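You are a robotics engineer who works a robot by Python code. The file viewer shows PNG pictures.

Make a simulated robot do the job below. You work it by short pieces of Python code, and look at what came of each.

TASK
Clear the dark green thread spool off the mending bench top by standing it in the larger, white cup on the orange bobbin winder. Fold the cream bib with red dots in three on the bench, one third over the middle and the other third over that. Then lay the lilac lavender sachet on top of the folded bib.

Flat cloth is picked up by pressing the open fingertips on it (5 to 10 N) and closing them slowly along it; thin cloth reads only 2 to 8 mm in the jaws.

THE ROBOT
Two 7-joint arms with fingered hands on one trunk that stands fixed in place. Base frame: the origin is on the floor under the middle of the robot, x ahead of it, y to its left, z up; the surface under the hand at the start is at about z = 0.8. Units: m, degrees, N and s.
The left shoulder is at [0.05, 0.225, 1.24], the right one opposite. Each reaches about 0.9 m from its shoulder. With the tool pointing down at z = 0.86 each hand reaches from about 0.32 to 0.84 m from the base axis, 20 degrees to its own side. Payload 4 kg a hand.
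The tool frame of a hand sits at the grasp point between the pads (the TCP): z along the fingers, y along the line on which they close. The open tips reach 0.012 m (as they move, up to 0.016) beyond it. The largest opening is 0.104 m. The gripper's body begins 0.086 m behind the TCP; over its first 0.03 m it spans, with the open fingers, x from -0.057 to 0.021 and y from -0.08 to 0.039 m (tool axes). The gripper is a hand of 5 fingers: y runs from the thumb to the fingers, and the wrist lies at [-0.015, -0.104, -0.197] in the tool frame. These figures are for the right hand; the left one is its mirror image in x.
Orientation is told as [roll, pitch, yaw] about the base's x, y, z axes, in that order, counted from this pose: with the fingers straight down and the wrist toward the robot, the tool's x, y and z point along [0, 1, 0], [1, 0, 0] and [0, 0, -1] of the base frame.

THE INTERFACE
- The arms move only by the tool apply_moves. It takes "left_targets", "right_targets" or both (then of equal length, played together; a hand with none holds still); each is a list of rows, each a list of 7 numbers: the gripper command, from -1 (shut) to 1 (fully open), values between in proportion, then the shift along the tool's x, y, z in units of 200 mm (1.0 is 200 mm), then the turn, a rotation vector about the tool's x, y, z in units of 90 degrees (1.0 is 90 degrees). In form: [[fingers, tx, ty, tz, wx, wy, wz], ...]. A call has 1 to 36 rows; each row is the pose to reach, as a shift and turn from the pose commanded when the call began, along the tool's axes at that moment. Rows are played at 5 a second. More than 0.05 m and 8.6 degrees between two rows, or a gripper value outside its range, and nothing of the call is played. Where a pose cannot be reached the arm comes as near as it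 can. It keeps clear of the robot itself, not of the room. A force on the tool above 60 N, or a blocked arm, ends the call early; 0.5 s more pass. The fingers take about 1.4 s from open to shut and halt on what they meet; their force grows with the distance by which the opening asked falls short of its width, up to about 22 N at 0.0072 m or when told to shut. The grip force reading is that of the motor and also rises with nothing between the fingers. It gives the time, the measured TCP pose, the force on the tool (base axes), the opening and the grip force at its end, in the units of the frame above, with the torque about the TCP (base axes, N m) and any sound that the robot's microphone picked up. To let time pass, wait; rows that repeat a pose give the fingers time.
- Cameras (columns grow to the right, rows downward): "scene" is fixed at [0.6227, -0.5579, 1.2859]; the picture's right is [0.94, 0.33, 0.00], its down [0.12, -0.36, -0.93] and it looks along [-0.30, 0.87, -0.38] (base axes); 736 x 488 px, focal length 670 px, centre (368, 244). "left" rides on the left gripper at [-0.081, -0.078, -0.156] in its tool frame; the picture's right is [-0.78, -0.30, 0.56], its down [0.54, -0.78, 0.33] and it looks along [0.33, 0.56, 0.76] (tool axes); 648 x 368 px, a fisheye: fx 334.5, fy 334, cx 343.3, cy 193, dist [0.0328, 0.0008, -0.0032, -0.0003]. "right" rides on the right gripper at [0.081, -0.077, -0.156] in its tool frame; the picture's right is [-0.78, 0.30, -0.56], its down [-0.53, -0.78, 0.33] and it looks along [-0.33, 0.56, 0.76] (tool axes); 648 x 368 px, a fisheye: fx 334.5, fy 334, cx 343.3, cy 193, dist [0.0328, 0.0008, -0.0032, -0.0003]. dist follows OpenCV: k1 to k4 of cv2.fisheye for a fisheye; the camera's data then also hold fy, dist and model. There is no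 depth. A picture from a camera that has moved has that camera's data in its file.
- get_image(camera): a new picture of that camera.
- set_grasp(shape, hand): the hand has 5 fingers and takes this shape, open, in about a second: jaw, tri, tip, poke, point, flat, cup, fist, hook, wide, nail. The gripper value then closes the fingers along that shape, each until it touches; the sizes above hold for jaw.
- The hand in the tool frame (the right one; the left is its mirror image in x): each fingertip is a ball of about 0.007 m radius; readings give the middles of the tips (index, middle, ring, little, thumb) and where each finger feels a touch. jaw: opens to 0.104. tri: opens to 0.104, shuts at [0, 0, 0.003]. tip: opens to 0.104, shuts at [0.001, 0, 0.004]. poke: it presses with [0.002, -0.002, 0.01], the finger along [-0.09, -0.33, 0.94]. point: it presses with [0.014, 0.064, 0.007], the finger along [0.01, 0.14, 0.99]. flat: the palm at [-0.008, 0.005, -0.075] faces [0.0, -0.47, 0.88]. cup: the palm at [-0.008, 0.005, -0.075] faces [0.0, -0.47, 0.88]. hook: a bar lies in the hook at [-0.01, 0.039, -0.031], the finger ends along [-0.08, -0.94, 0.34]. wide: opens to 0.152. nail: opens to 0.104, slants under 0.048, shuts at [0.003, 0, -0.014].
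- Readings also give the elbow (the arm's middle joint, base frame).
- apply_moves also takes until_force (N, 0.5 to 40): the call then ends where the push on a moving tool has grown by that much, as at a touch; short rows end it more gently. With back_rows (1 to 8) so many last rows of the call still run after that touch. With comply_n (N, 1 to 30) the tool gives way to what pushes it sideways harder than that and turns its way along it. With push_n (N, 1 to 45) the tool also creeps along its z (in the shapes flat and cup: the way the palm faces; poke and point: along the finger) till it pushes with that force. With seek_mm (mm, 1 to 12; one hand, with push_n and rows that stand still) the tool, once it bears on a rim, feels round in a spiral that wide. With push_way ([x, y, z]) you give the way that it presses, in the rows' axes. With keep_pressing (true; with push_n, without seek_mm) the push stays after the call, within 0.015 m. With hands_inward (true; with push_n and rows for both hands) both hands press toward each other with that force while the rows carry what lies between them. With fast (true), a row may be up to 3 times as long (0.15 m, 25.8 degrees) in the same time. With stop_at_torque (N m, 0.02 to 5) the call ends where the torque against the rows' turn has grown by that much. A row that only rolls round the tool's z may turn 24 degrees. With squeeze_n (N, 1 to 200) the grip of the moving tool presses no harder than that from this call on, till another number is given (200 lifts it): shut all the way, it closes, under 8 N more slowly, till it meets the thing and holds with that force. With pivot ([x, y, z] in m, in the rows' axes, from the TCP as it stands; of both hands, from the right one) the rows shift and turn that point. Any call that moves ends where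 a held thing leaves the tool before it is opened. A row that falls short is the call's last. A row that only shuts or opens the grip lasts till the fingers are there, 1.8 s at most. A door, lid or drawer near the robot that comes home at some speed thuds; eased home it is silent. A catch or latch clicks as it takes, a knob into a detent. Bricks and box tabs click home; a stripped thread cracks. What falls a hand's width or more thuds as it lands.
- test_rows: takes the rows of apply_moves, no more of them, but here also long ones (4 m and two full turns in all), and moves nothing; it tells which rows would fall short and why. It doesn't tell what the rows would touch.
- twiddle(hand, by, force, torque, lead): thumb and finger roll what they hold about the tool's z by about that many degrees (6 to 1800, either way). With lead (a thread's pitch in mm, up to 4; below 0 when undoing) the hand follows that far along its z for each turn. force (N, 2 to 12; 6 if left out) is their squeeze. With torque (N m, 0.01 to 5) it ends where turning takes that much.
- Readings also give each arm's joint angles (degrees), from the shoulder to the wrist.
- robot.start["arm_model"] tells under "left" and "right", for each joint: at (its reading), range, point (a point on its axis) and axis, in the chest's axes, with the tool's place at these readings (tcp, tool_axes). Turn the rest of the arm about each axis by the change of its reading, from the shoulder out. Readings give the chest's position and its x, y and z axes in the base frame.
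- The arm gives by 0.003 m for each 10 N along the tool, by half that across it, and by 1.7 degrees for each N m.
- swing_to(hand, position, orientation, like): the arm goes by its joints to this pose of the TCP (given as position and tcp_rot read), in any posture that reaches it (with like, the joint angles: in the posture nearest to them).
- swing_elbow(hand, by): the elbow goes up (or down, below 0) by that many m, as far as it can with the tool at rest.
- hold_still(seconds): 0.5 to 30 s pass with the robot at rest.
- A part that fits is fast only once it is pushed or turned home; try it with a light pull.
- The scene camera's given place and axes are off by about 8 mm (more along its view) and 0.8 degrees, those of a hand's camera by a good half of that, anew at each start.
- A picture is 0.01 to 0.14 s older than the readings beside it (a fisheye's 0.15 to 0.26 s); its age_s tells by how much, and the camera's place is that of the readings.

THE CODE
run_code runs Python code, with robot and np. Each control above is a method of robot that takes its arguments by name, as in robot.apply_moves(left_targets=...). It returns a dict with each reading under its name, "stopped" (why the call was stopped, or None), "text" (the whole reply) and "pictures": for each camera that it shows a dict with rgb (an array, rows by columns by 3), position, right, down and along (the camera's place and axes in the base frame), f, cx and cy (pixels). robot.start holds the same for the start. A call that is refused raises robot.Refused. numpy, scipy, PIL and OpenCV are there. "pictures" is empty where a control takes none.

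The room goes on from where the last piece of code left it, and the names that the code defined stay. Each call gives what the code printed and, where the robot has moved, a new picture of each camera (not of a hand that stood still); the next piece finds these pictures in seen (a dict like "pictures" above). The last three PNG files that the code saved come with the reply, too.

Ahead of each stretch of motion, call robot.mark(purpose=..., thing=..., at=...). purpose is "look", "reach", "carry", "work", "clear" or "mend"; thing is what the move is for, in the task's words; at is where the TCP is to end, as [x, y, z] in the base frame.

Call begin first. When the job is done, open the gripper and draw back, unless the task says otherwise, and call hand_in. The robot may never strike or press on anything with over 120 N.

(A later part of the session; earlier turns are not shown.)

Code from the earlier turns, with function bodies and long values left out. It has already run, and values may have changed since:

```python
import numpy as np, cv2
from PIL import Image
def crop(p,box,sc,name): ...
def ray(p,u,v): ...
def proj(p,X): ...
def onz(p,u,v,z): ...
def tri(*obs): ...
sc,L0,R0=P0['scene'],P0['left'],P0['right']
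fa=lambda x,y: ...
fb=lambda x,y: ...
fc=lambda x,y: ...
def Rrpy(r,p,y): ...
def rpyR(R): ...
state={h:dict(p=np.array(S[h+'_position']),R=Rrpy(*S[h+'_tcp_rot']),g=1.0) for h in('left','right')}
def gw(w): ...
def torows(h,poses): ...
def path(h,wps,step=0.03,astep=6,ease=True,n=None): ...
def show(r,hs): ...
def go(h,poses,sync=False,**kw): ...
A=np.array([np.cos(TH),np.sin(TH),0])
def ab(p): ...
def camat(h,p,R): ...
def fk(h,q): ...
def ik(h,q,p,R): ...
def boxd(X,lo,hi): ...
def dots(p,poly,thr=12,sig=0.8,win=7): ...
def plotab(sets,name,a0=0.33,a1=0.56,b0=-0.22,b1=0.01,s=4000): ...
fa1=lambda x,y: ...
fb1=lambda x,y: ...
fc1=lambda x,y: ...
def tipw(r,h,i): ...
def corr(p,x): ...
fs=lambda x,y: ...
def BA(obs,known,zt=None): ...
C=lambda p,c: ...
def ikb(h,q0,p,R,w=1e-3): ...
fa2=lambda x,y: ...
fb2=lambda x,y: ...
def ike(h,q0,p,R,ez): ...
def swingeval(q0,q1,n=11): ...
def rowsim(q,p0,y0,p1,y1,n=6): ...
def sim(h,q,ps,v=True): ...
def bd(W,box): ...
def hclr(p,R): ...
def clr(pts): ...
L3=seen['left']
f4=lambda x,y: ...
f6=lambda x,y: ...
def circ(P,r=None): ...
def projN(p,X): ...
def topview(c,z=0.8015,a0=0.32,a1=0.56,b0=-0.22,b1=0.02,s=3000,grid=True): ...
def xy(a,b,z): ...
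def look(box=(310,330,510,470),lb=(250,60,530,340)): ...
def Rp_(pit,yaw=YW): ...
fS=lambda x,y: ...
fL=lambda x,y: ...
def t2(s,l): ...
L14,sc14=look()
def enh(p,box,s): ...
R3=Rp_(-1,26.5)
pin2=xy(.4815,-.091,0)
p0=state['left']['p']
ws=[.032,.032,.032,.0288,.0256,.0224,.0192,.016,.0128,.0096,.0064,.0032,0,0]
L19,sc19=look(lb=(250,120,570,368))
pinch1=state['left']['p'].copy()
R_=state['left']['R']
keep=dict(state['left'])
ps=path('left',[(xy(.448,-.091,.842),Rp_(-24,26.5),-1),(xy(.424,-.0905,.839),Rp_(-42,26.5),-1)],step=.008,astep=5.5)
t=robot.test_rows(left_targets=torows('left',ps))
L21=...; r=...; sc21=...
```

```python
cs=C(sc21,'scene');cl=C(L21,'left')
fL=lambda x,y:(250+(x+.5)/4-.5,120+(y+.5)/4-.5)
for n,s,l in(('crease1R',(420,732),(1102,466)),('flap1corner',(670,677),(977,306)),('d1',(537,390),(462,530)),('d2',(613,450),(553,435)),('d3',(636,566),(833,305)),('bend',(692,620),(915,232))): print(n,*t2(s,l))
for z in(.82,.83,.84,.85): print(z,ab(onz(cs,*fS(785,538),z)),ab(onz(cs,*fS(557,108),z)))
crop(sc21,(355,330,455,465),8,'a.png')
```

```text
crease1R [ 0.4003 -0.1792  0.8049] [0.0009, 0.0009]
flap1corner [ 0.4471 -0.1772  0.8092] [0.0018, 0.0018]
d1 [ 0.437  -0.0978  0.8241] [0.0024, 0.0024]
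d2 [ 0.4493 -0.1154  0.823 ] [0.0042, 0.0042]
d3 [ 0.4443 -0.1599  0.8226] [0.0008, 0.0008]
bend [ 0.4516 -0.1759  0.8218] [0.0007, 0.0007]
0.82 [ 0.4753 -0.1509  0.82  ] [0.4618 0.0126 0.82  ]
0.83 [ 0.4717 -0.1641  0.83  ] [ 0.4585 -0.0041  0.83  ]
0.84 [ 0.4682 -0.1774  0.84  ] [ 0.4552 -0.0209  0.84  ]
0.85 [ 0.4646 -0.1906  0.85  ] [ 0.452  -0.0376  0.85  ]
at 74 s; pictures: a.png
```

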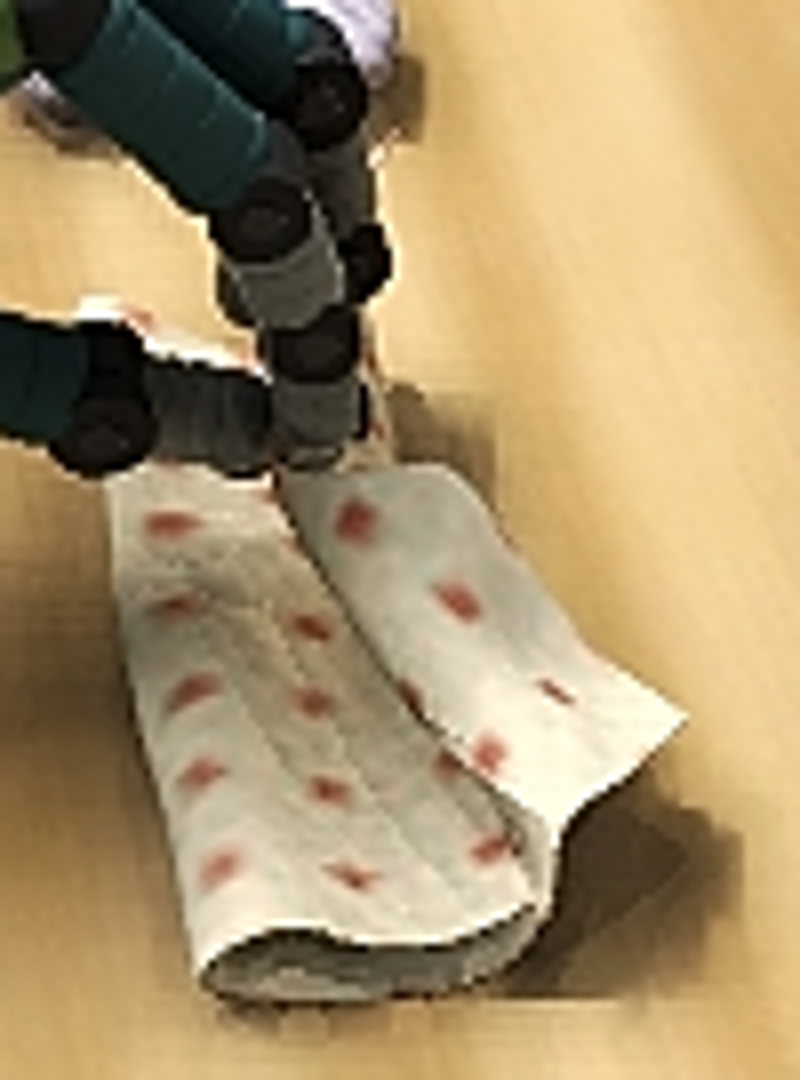

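```python
ps=[(xy(a,-.091,z),Rp_(pt,yw),g) for a,z,pt,yw,g in((.420,.839,-43,25,-1),(.415,.839,-44,23,-1),(.410,.839,-45,21,-1),(.407,.839,-45,20,gw(.007)),(.404,.839,-44,20,gw(.013)),(.401,.839,-43,20,gw(.018)),(.398,.839,-41,20,gw(.022)))]
t=robot.test_rows(left_targets=torows('left',ps));print(t['text'])
if 'every row is in reach' in t['text']:
    r=go('left',ps);print([ab(tipw(r,'left',i)) for i in range(5)])
    L22,sc22=look(lb=(250,120,570,368))
```

```text
every row is in reach
left fingertips at the last pose, as now bent (base frame): [[0.406, 0.097, 0.84], [0.4, 0.113, 0.841], [0.391, 0.126, 0.841], [0.379, 0.139, 0.851], [0.393, 0.099, 0.834]]
t 76.3 stopped None
left pos [0.3944, 0.1002, 0.8367] rot [0.3, -40.4, 19.6] F [-0.6, -0.1, 0.4] M [-0.02, 0.0, 0.04] w 0.0212 gf 0.1 elbow [0.023, 0.3261, 0.9055] q [-5.8, 19.7, -57.4, 115.5, -70.7, -81.3, 81.8]
[array([ 0.4125, -0.0976,  0.845 ]), array([ 0.4146, -0.081 ,  0.8456]), array([ 0.4145, -0.0643,  0.8491]), array([ 0.4102, -0.0489,  0.8607]), array([ 0.3851, -0.0874,  0.8219])]
at 76 s; pictures: scene, left, a.png, b.png
```

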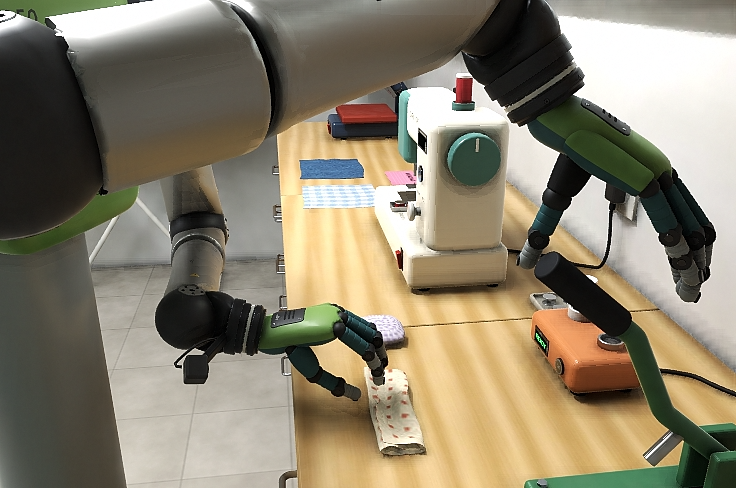

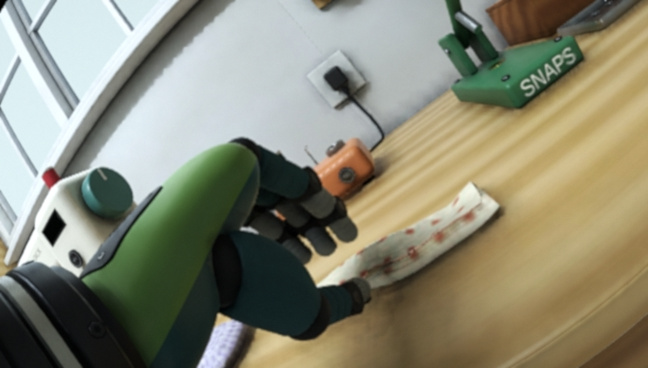

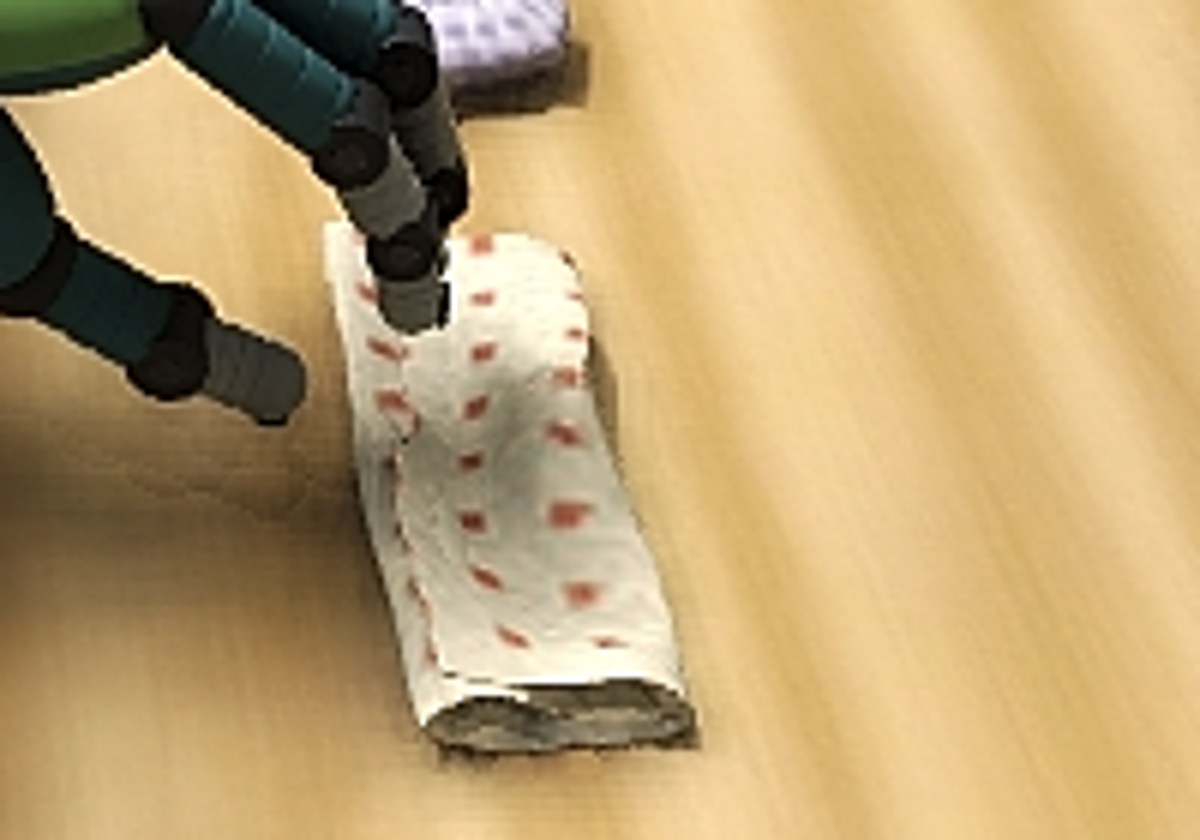

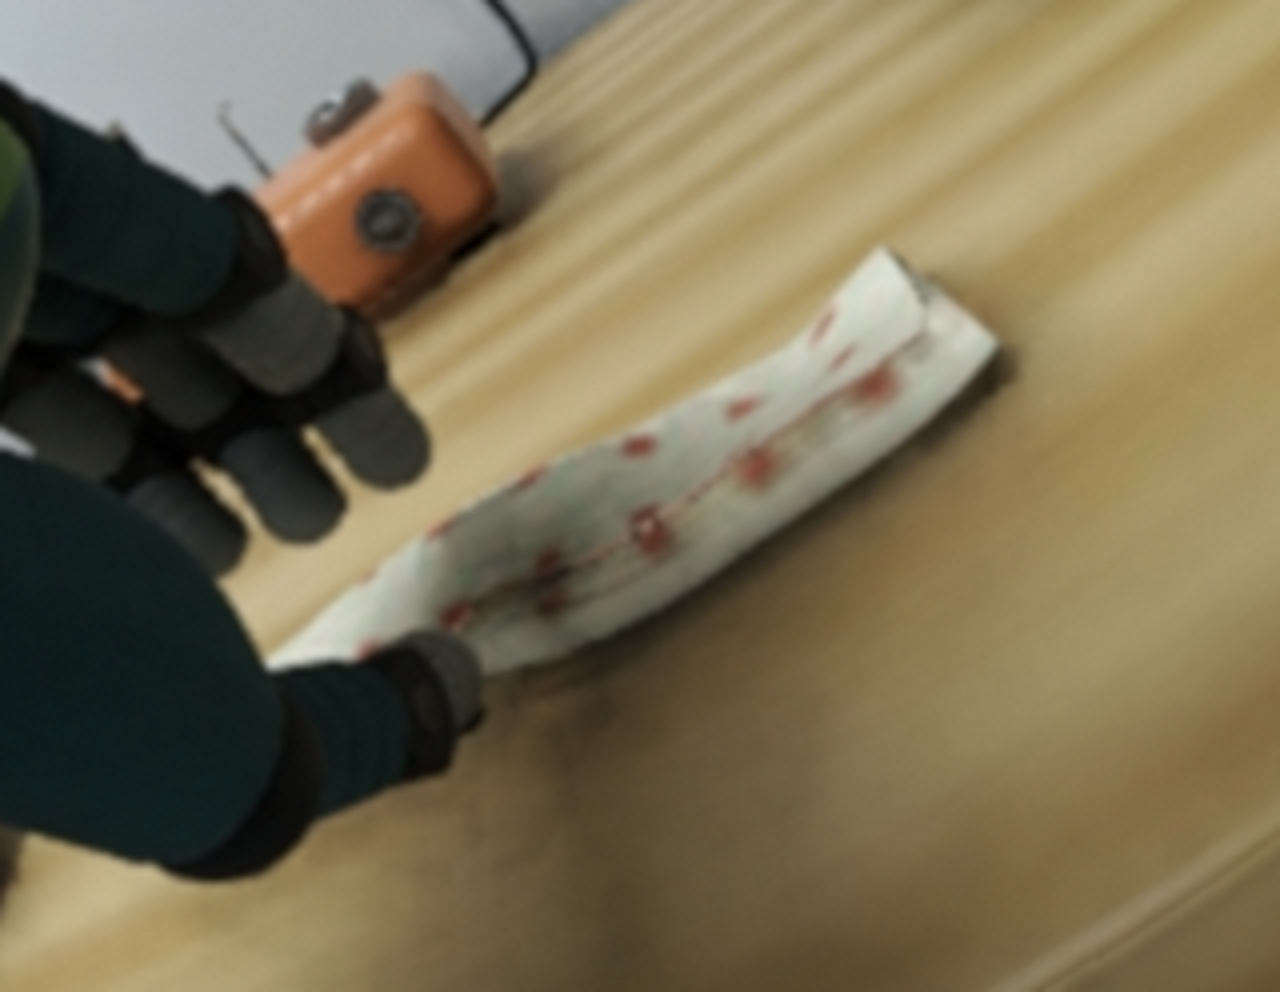

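```python
Image.fromarray(np.hstack([topview(C(L3,'left'),z=.813,a0=.37,a1=.51,b0=.01,b1=.15,s=4000),topview(C(sc14,'scene'),z=.813,a0=.37,a1=.51,b0=.01,b1=.15,s=4000)])).save('a.png')
Image.fromarray(topview(C(sc22,'scene'),z=.812)).save('b.png')
crop(sc14,(340,300,420,360),10,'c.png')
print('top',tri((C(L0,'left'),*fb(995,1068)),(C(sc,'scene'),*fa(238,252)),(C(L3,'left'),492.5,287)))
qn=r['left_joint angles'];keep=dict(state['left'])
for yw,pt in((27,0),(27,-10),(10,0),(-63,0)):
    Rs=Rp_(pt,yw)
    ps=path('left',[(xy(.40,-.075,.865),Rp_(-32,20),gw(.04)),(xy(.425,.03,.885),Rp_(pt-8,yw),gw(.085)),(xy(.436,.083,.85),Rs,gw(.098)),(xy(.436,.083,.816),Rs,gw(.098))],step=.025)
    print(yw,pt);q=sim('left',qn,ps,v=(yw==27 and pt==0));print(q.round(0),ab(fk('left',q)[2][3]))
    q=sim('left',q,[(xy(.43,0,.86),Rs,0),(xy(.425,-.1,.83),Rs,0)]);print(ab(fk('left',q)[2][3]))
```

```text
top (array([0.3518, 0.2728, 0.82  ]), [0.0017, 0.0031, 0.0047])
27 0
[ 0.3983 -0.0867  0.8496] [  0. -38.  20.] -0.46 [ -6.  20. -56. 119. -67. -82.  78.] 0.0 arm 0.355 hand 0.0
[ 0.3993 -0.0792  0.8615] [  0. -34.  20.] -0.3 [ -6.  20. -54. 124. -61. -83.  73.] 0.0 arm 0.351 hand 0.015
[ 0.4015 -0.067   0.8688] [ -0. -29.  20.] -0.12 [ -6.  21. -51. 128. -55. -85.  68.] 0.0 arm 0.345 hand 0.026
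[ 0.406  -0.0472  0.8751] [ -0. -24.  22.] 0.08 [ -7.  22. -47. 133. -47. -89.  65.] 0.0 arm 0.335 hand 0.038
[ 0.4124 -0.0215  0.8803] [ -0. -18.  24.] 0.29 [ -7.  24. -41. 137. -38. -93.  62.] 0.0 arm 0.32 hand 0.049
[0.4193 0.0061 0.8838] [ -0. -12.  26.] 0.49 [ -7.  26. -34. 140. -29. -96.  59.] 0.0 arm 0.3 hand 0.058
[0.4252 0.0309 0.885 ] [ 0. -8. 27.] 0.64 [ -8.  28. -28. 141. -20. -98.  58.] 0.0 arm 0.28 hand 0.065
[0.4306 0.0567 0.8772] [ 0. -4. 27.] 0.77 [-11.  31. -21. 142. -11. -97.  57.] 0.0 arm 0.256 hand 0.062
[0.4349 0.0775 0.8619] [ 0. -1. 27.] 0.86 [-14.  34. -16. 140.  -4. -93.  58.] 0.0 arm 0.236 hand 0.05
[0.436  0.083  0.8466] [ 0.  0. 27.] 0.88 [-16.  35. -15. 138.  -4. -90.  58.] 0.0 arm 0.23 hand 0.036
[0.436  0.083  0.8303] [ 0.  0. 27.] 0.88 [-17.  34. -16. 136.  -5. -87.  59.] 0.0 arm 0.23 hand 0.019
[0.436 0.083 0.816] [ 0.  0. 27.] 0.88 [-18.  34. -16. 134.  -6. -85.  60.] 0.0 arm 0.23 hand 0.005
[-18.  34. -16. 134.  -6. -85.  60.] [0.17   0.3806 0.9557]
[0.43 0.   0.86] [ 0.  0. 27.] 0 [  -2.   23.  -28.  134.  -13. -101.   56.] 0.0 arm 0.267 hand 0.049
[ 0.425 -0.1    0.83 ] [ 0.  0. 27.] 0 [   6.   11.  -38.  119.  -22. -100.   59.] 0.0 arm 0.3 hand 0.019
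[0.2174 0.2012 0.8979]
27 -10
[-20.  39. -25. 134. -20. -80.  71.] [0.1762 0.4045 0.975 ]
[0.43 0.   0.86] [  0. -10.  27.] 0 [ -5.  26. -34. 135. -25. -95.  62.] 0.0 arm 0.288 hand 0.037
[ 0.425 -0.1    0.83 ] [  0. -10.  27.] 0 [  3.  12. -44. 119. -33. -95.  64.] 0.0 arm 0.315 hand 0.007
[0.2058 0.2161 0.897 ]
10 0
[-17.  50. -20. 134.   5. -71.  59.] [0.2226 0.4367 1.0169]
[0.43 0.   0.86] [ 0.  0. 10.] 0 [  0.  37. -31. 136.   2. -91.  54.] 0.0 arm 0.235 hand 0.049
[ 0.425 -0.1    0.83 ] [ 0.  0. 10.] 0 [  9.  21. -42. 122.  -8. -93.  54.] 0.0 arm 0.258 hand 0.019
[0.2605 0.2486 0.9165]
-63 0
[ 33.  79. -72. 119.  83. -29. -34.] [0.3472 0.4574 1.1733]
[0.43 0.   0.86] [  0.   0. -63.] 0 [ 40.  69. -68. 124.  69. -42. -13.] 0.0 arm 0.109 hand 0.049
[ 0.425 -0.1    0.83 ] [  0.   0. -63.] 0 [ 42.  50. -70. 115.  57. -48.  -3.] 0.0 arm 0.114 hand 0.019
[0.4095 0.3313 1.0661]
at 76 s; pictures: a.png, b.png, c.png
```

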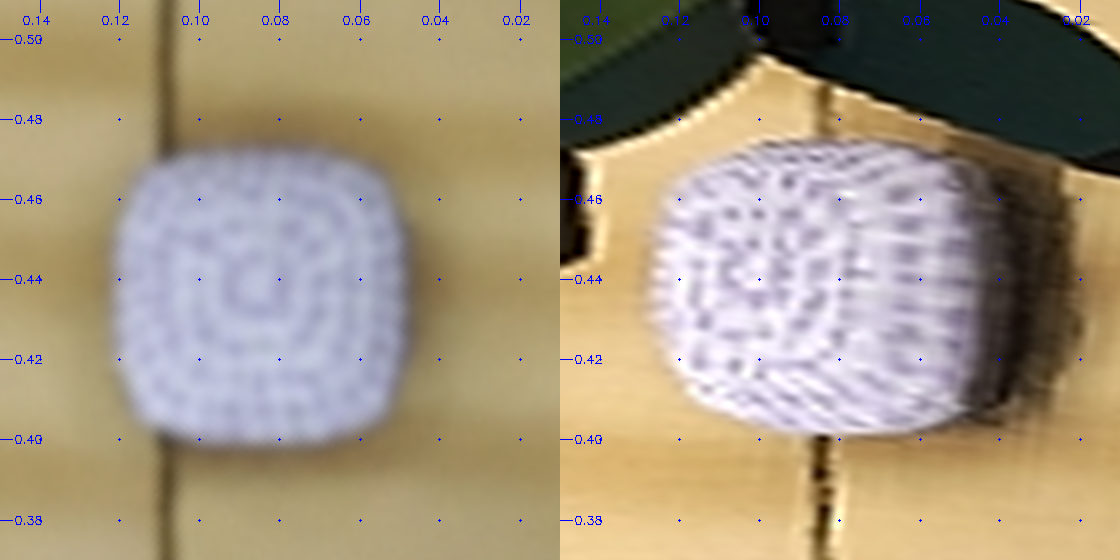

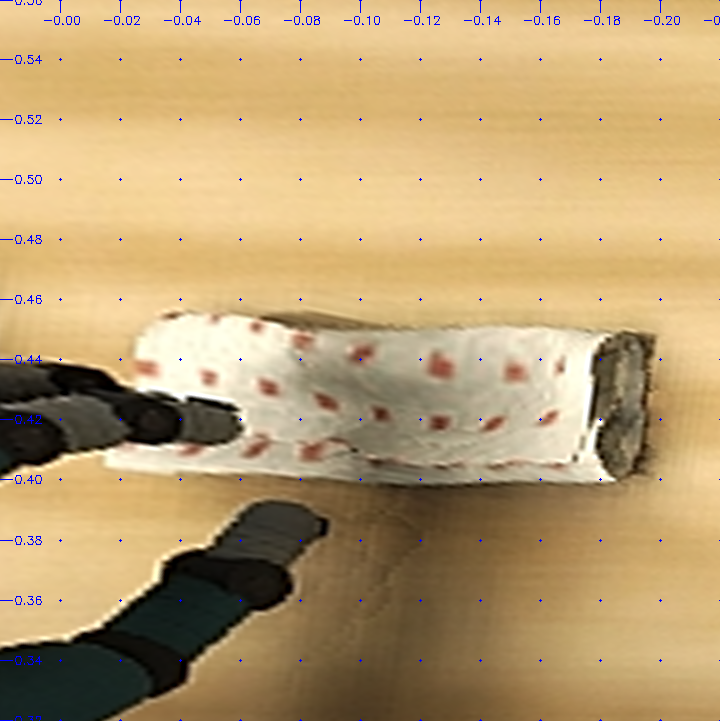

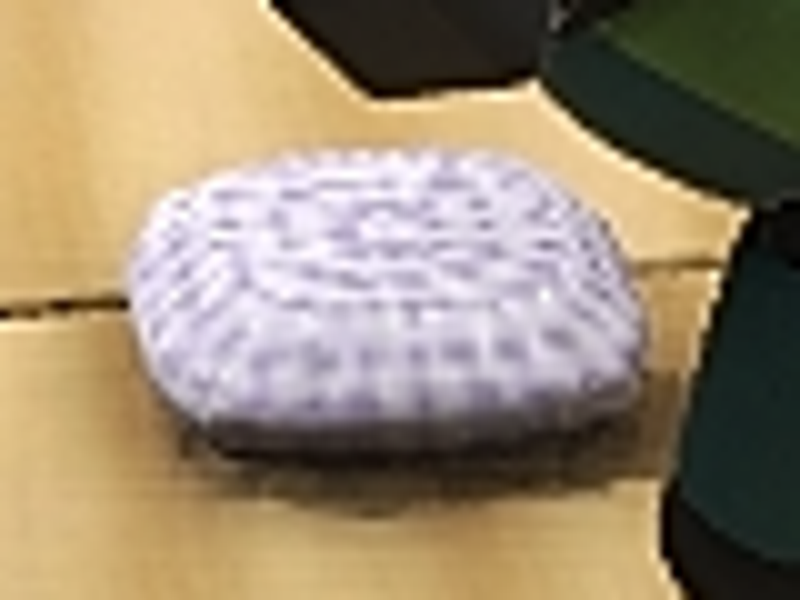

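```python
Rs=Rp_(0,27)
ps1=path('left',[(xy(.398,-.088,.852),Rp_(-39,20),gw(.026)),(xy(.402,-.07,.87),Rp_(-31,21),gw(.04)),(xy(.425,.03,.885),Rp_(-8,27),gw(.085)),(xy(.437,.081,.848),Rs,gw(.098))],step=.025)
t=robot.test_rows(left_targets=torows('left',ps1));print(t['text'])
if 'every row is in reach' in t['text']:
    robot.mark(purpose='reach',thing='lilac lavender sachet',at=xy(.437,.081,.814).tolist())
    r=go('left',ps1);print(ab(np.array(r['left_position'])),[ab(tipw(r,'left',i)) for i in range(5)])
    L23,sc23=look(box=(320,290,500,470),lb=(280,130,648,368))
    Image.fromarray(topview(C(L23,'left'),z=.811,a0=.35,a1=.52,b0=-.2,b1=.14,s=3500)).save('c.png')
```

```text
every row is in reach
left fingertips at the last pose, as now bent (base frame): [[0.371, 0.273, 0.841], [0.363, 0.288, 0.841], [0.357, 0.303, 0.845], [0.352, 0.317, 0.857], [0.335, 0.262, 0.842]]
t 78.9 stopped None
left pos [0.3523, 0.2705, 0.8454] rot [0.0, 0.7, 27.1] F [0.0, 0.3, 0.9] M [0.02, 0.02, -0.02] w 0.0981 gf 0.3 elbow [-0.0062, 0.419, 0.9517] q [-15.0, 34.2, -15.1, 137.6, -3.1, -90.7, 57.7]
[0.4367 0.0811 0.8454] [array([0.4915, 0.0748, 0.8404]), array([0.4929, 0.093 , 0.8407]), array([0.4923, 0.1098, 0.8438]), array([0.4917, 0.1241, 0.8625]), array([0.3801, 0.0804, 0.844 ])]
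at 79 s; pictures: scene, left, a.png, b.png, c.png
```

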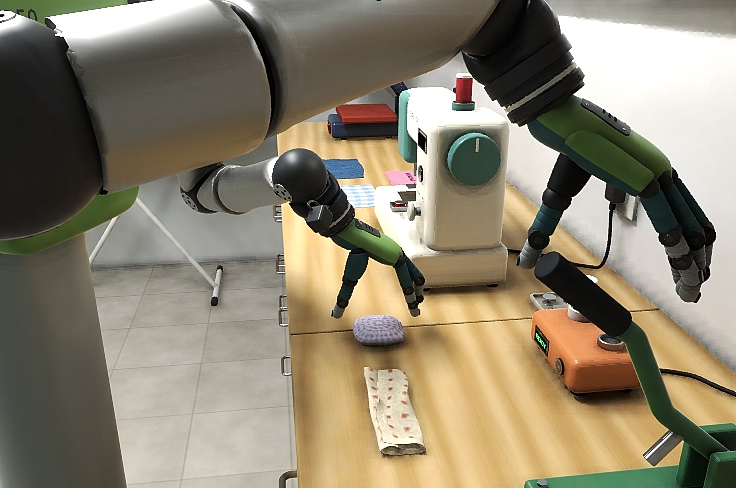

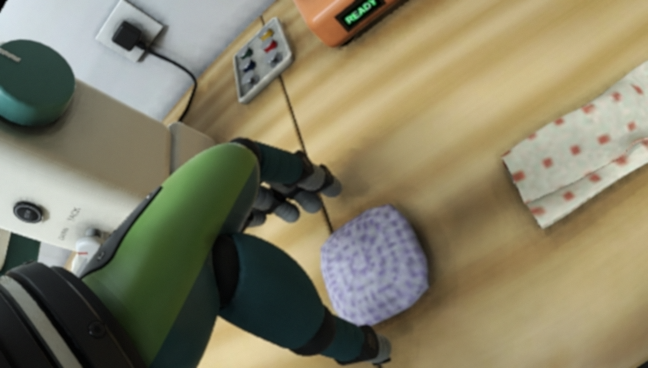

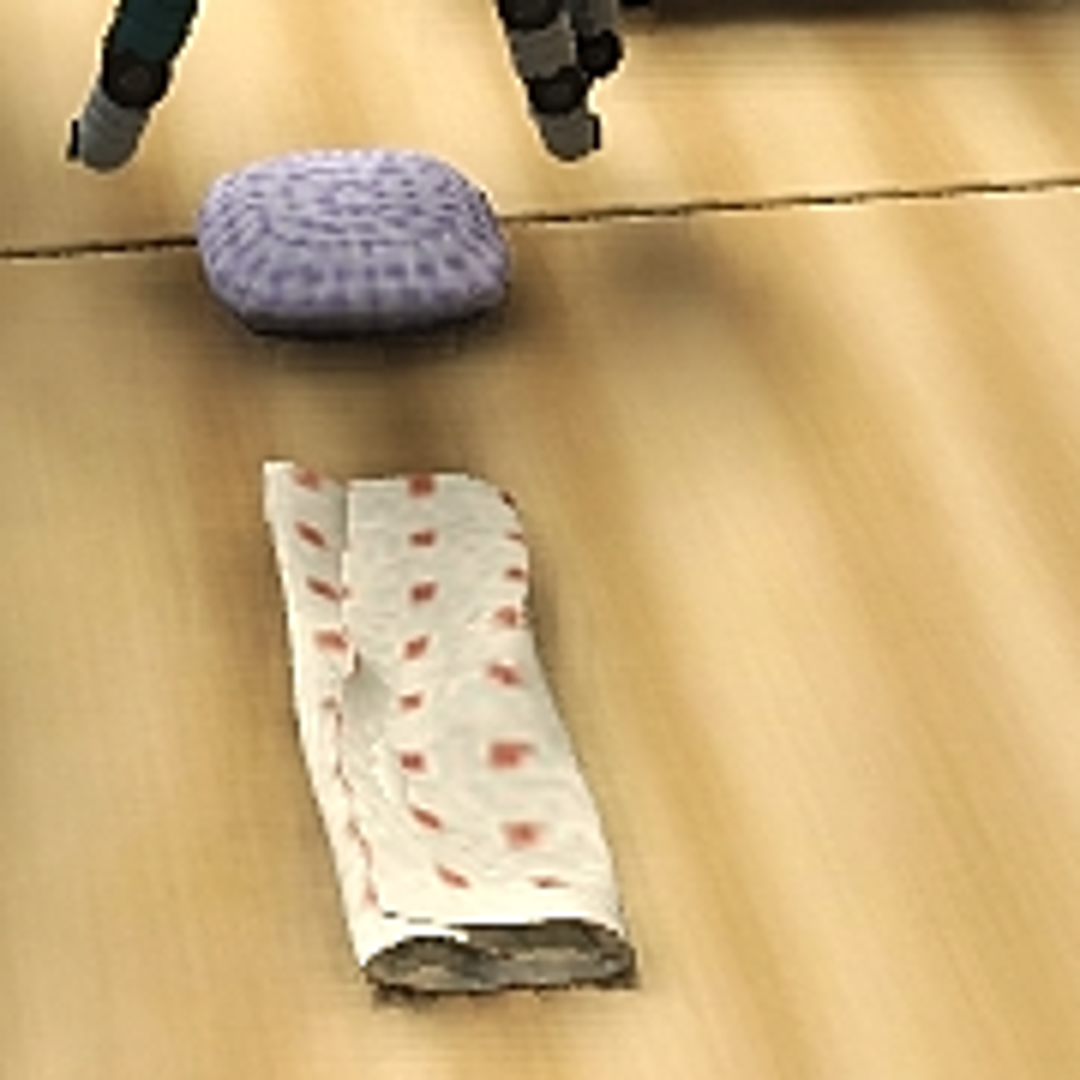

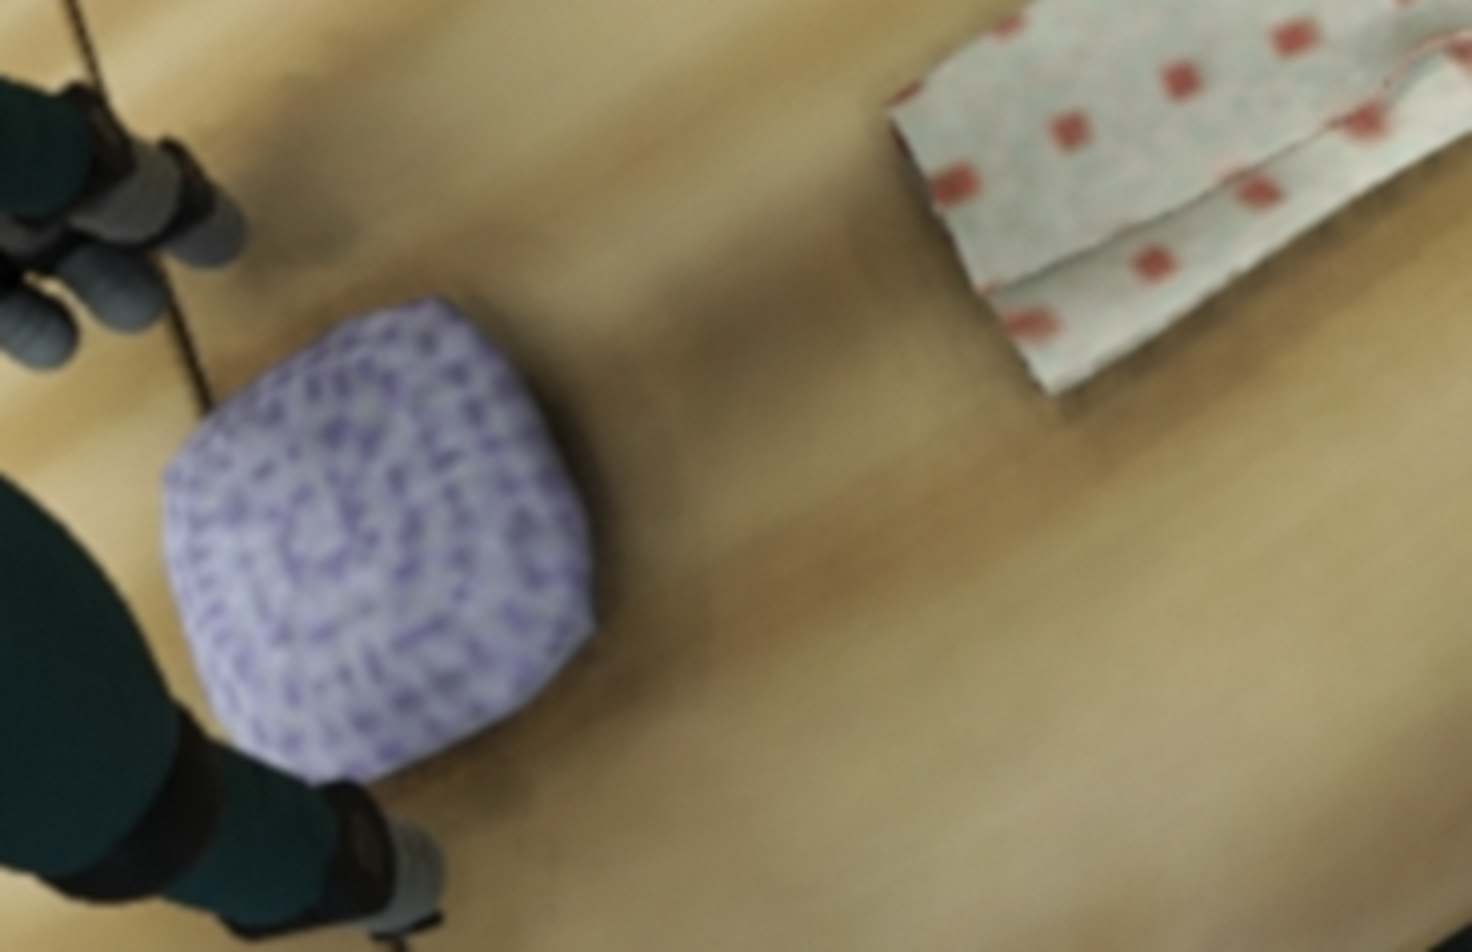

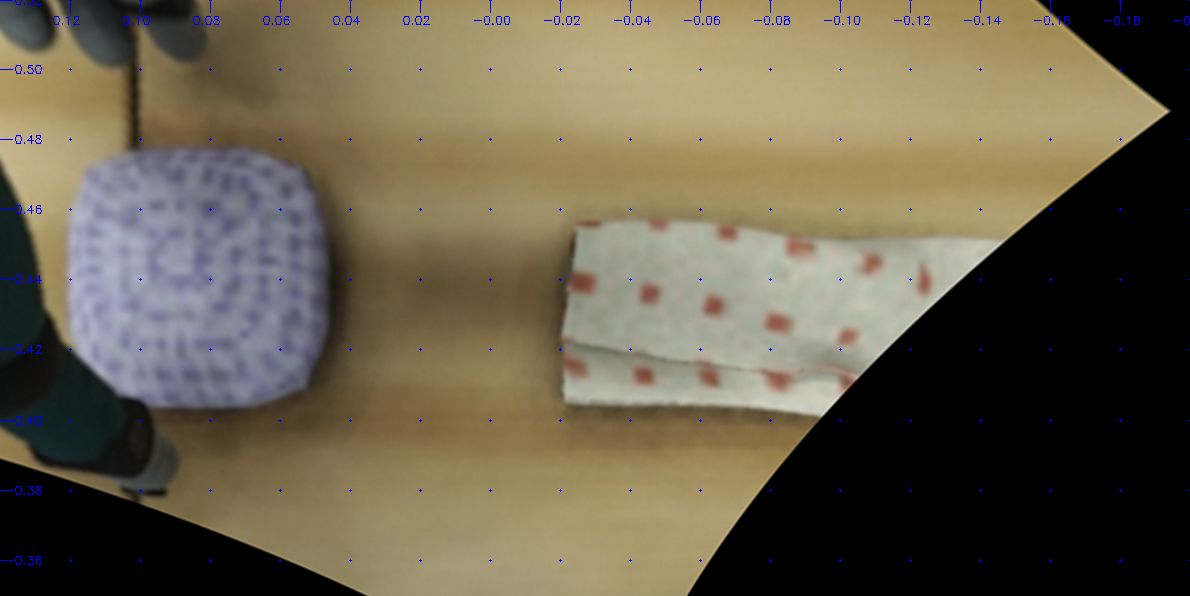

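```python
Rs=Rp_(-1.5,27)
ps=[(xy(.439,.080,z),Rs,gw(w)) for z,w in((.842,.097),(.834,.096),(.826,.095),(.82,.094),(.8155,.093))]
r=go('left',ps,until_force=4);print(ab(np.array(r['left_position'])),[ab(tipw(r,'left',i)) for i in range(5)])
if r['left_position'][2]<0.8165:
    p0=state['left']['p'];R_=state['left']['R']
    r=go('left',[(p0,R_,gw(w)) for w in(.087,.082,.078,.074,.07,.066,.062,.062)],squeeze_n=4);print(r.get('left_touch'),r['left_fingertips'])
L24,sc24=look(box=(320,290,500,470),lb=(280,130,648,368))
```

```text
t 80.7 stopped None
left pos [0.3552, 0.2704, 0.8141] rot [0.3, -1.3, 26.8] F [0.5, -1.1, -0.5] M [-0.01, -0.01, -0.03] w 0.0966 gf 0.1 elbow [-0.0203, 0.4157, 0.9558] q [-17.4, 34.1, -17.6, 133.2, -8.2, -83.8, 60.2]
[0.4392 0.0797 0.8141] [array([0.4902, 0.074 , 0.8098]), array([0.4933, 0.0899, 0.8119]), array([0.4934, 0.1067, 0.8148]), array([0.4922, 0.1225, 0.8324]), array([0.3854, 0.08  , 0.8099])]
t 90.2 stopped None
left pos [0.3551, 0.2704, 0.8141] rot [0.3, -1.3, 26.8] F [-0.9, -0.4, -0.2] M [-0.01, 0.02, 0.02] w 0.0683 gf 4.5 elbow [-0.0221, 0.4168, 0.9533] q [-17.4, 34.1, -17.6, 133.3, -8.1, -83.8, 60.2]
[[-0.0051, 0.0364, 0.0057], [0.0109, 0.0359, 0.0057], None, None, [0.0002, -0.0332, 0.0033]] [[-0.0067, 0.0416, 0.0038], [0.011, 0.0422, 0.0034], [0.0269, 0.0403, -0.0003], [0.0417, 0.0378, -0.0128], [-0.0001, -0.0403, 0.0033]]
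at 90 s; pictures: scene, left, a.png, b.png
```

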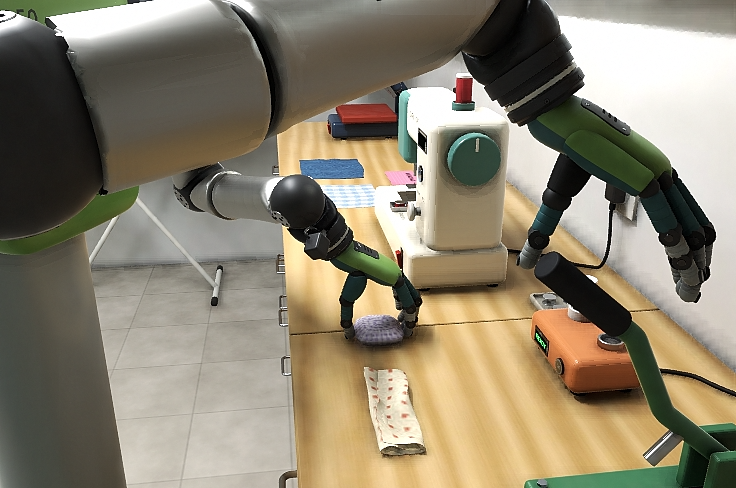

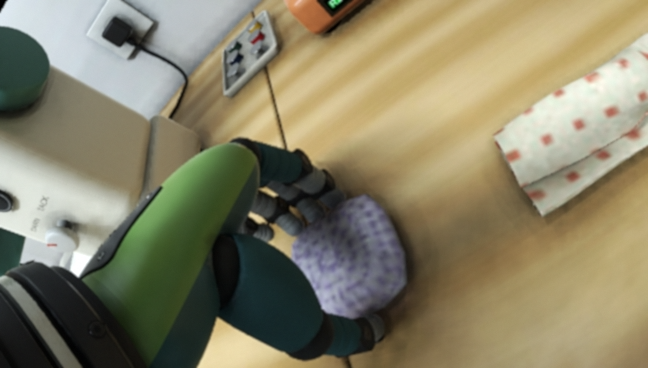

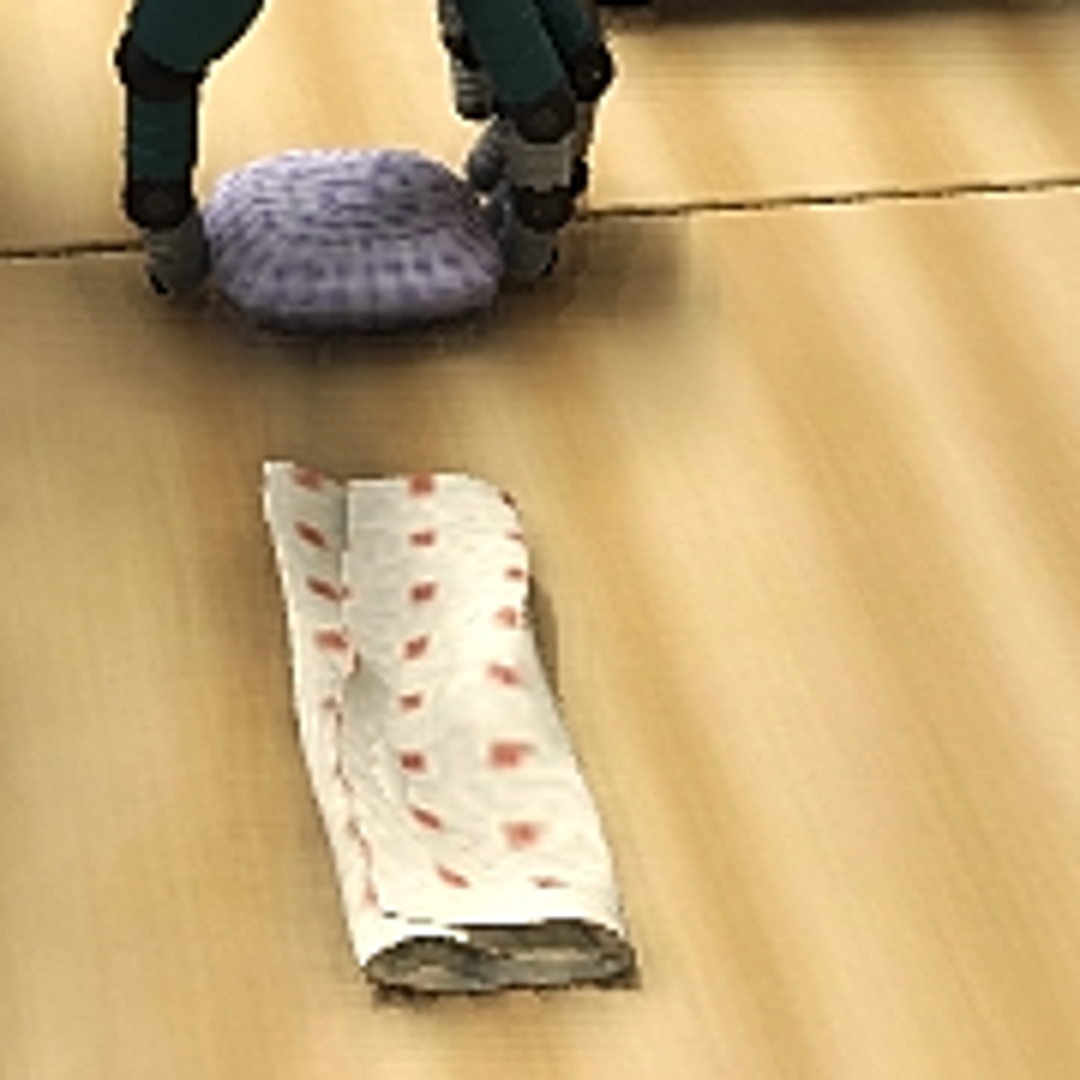

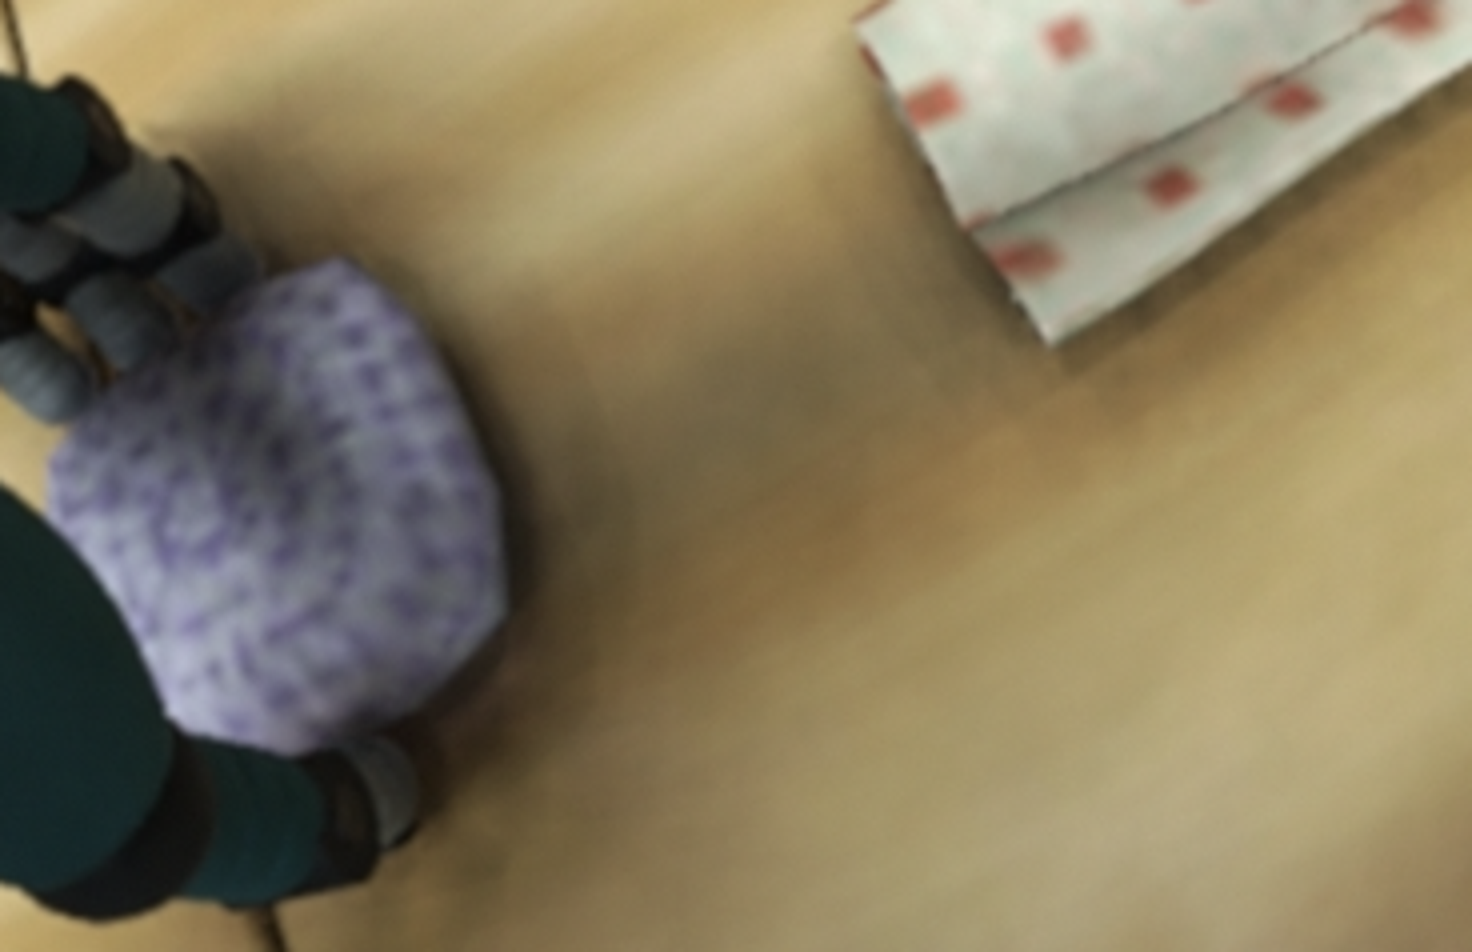

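```python
g=state['left']['g'];Rs2=Rp_(-1.5,25.5)
ps=path('left',[(xy(.439,.077,.84),Rs,g),(xy(.434,.02,.864),Rs,g),(xy(.427,-.08,.86),Rs2,g),(xy(.4255,-.104,.843),Rs2,g)],step=.02)
t=robot.test_rows(left_targets=torows('left',ps+[(xy(.4255,-.104,.817),Rs2,g)]));print(t['text'])
if 'every row is in reach' in t['text']:
    robot.mark(purpose='carry',thing='lilac lavender sachet',at=xy(.4255,-.104,.821).tolist())
    r=go('left',ps);print(ab(np.array(r['left_position'])),r.get('left_touch'))
    L25,sc25=look(box=(320,310,500,470),lb=(260,130,600,368))
    Image.fromarray(topview(C(L25,'left'),z=.811)).save('c.png')
```

```text
every row is in reach
left fingertips at the last pose, as now bent (base frame): [[0.466, 0.113, 0.811], [0.458, 0.128, 0.811], [0.45, 0.142, 0.815], [0.442, 0.155, 0.827], [0.389, 0.083, 0.81]]
t 93.1 stopped None
left pos [0.4252, 0.1001, 0.8404] rot [0.0, -1.2, 25.5] F [-1.0, 0.7, -0.2] M [-0.03, -0.01, 0.0] w 0.0632 gf 4.4 elbow [0.1084, 0.2788, 0.8983] q [7.1, 11.0, -39.5, 119.9, -21.9, -101.1, 58.6]
[ 0.4243 -0.1038  0.8404] [[-0.006, 0.0347, 0.0048], [0.0116, 0.0327, 0.0049], None, None, [-0.0015, -0.0318, 0.0019]]
at 93 s; pictures: scene, left, a.png, b.png, c.png
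```

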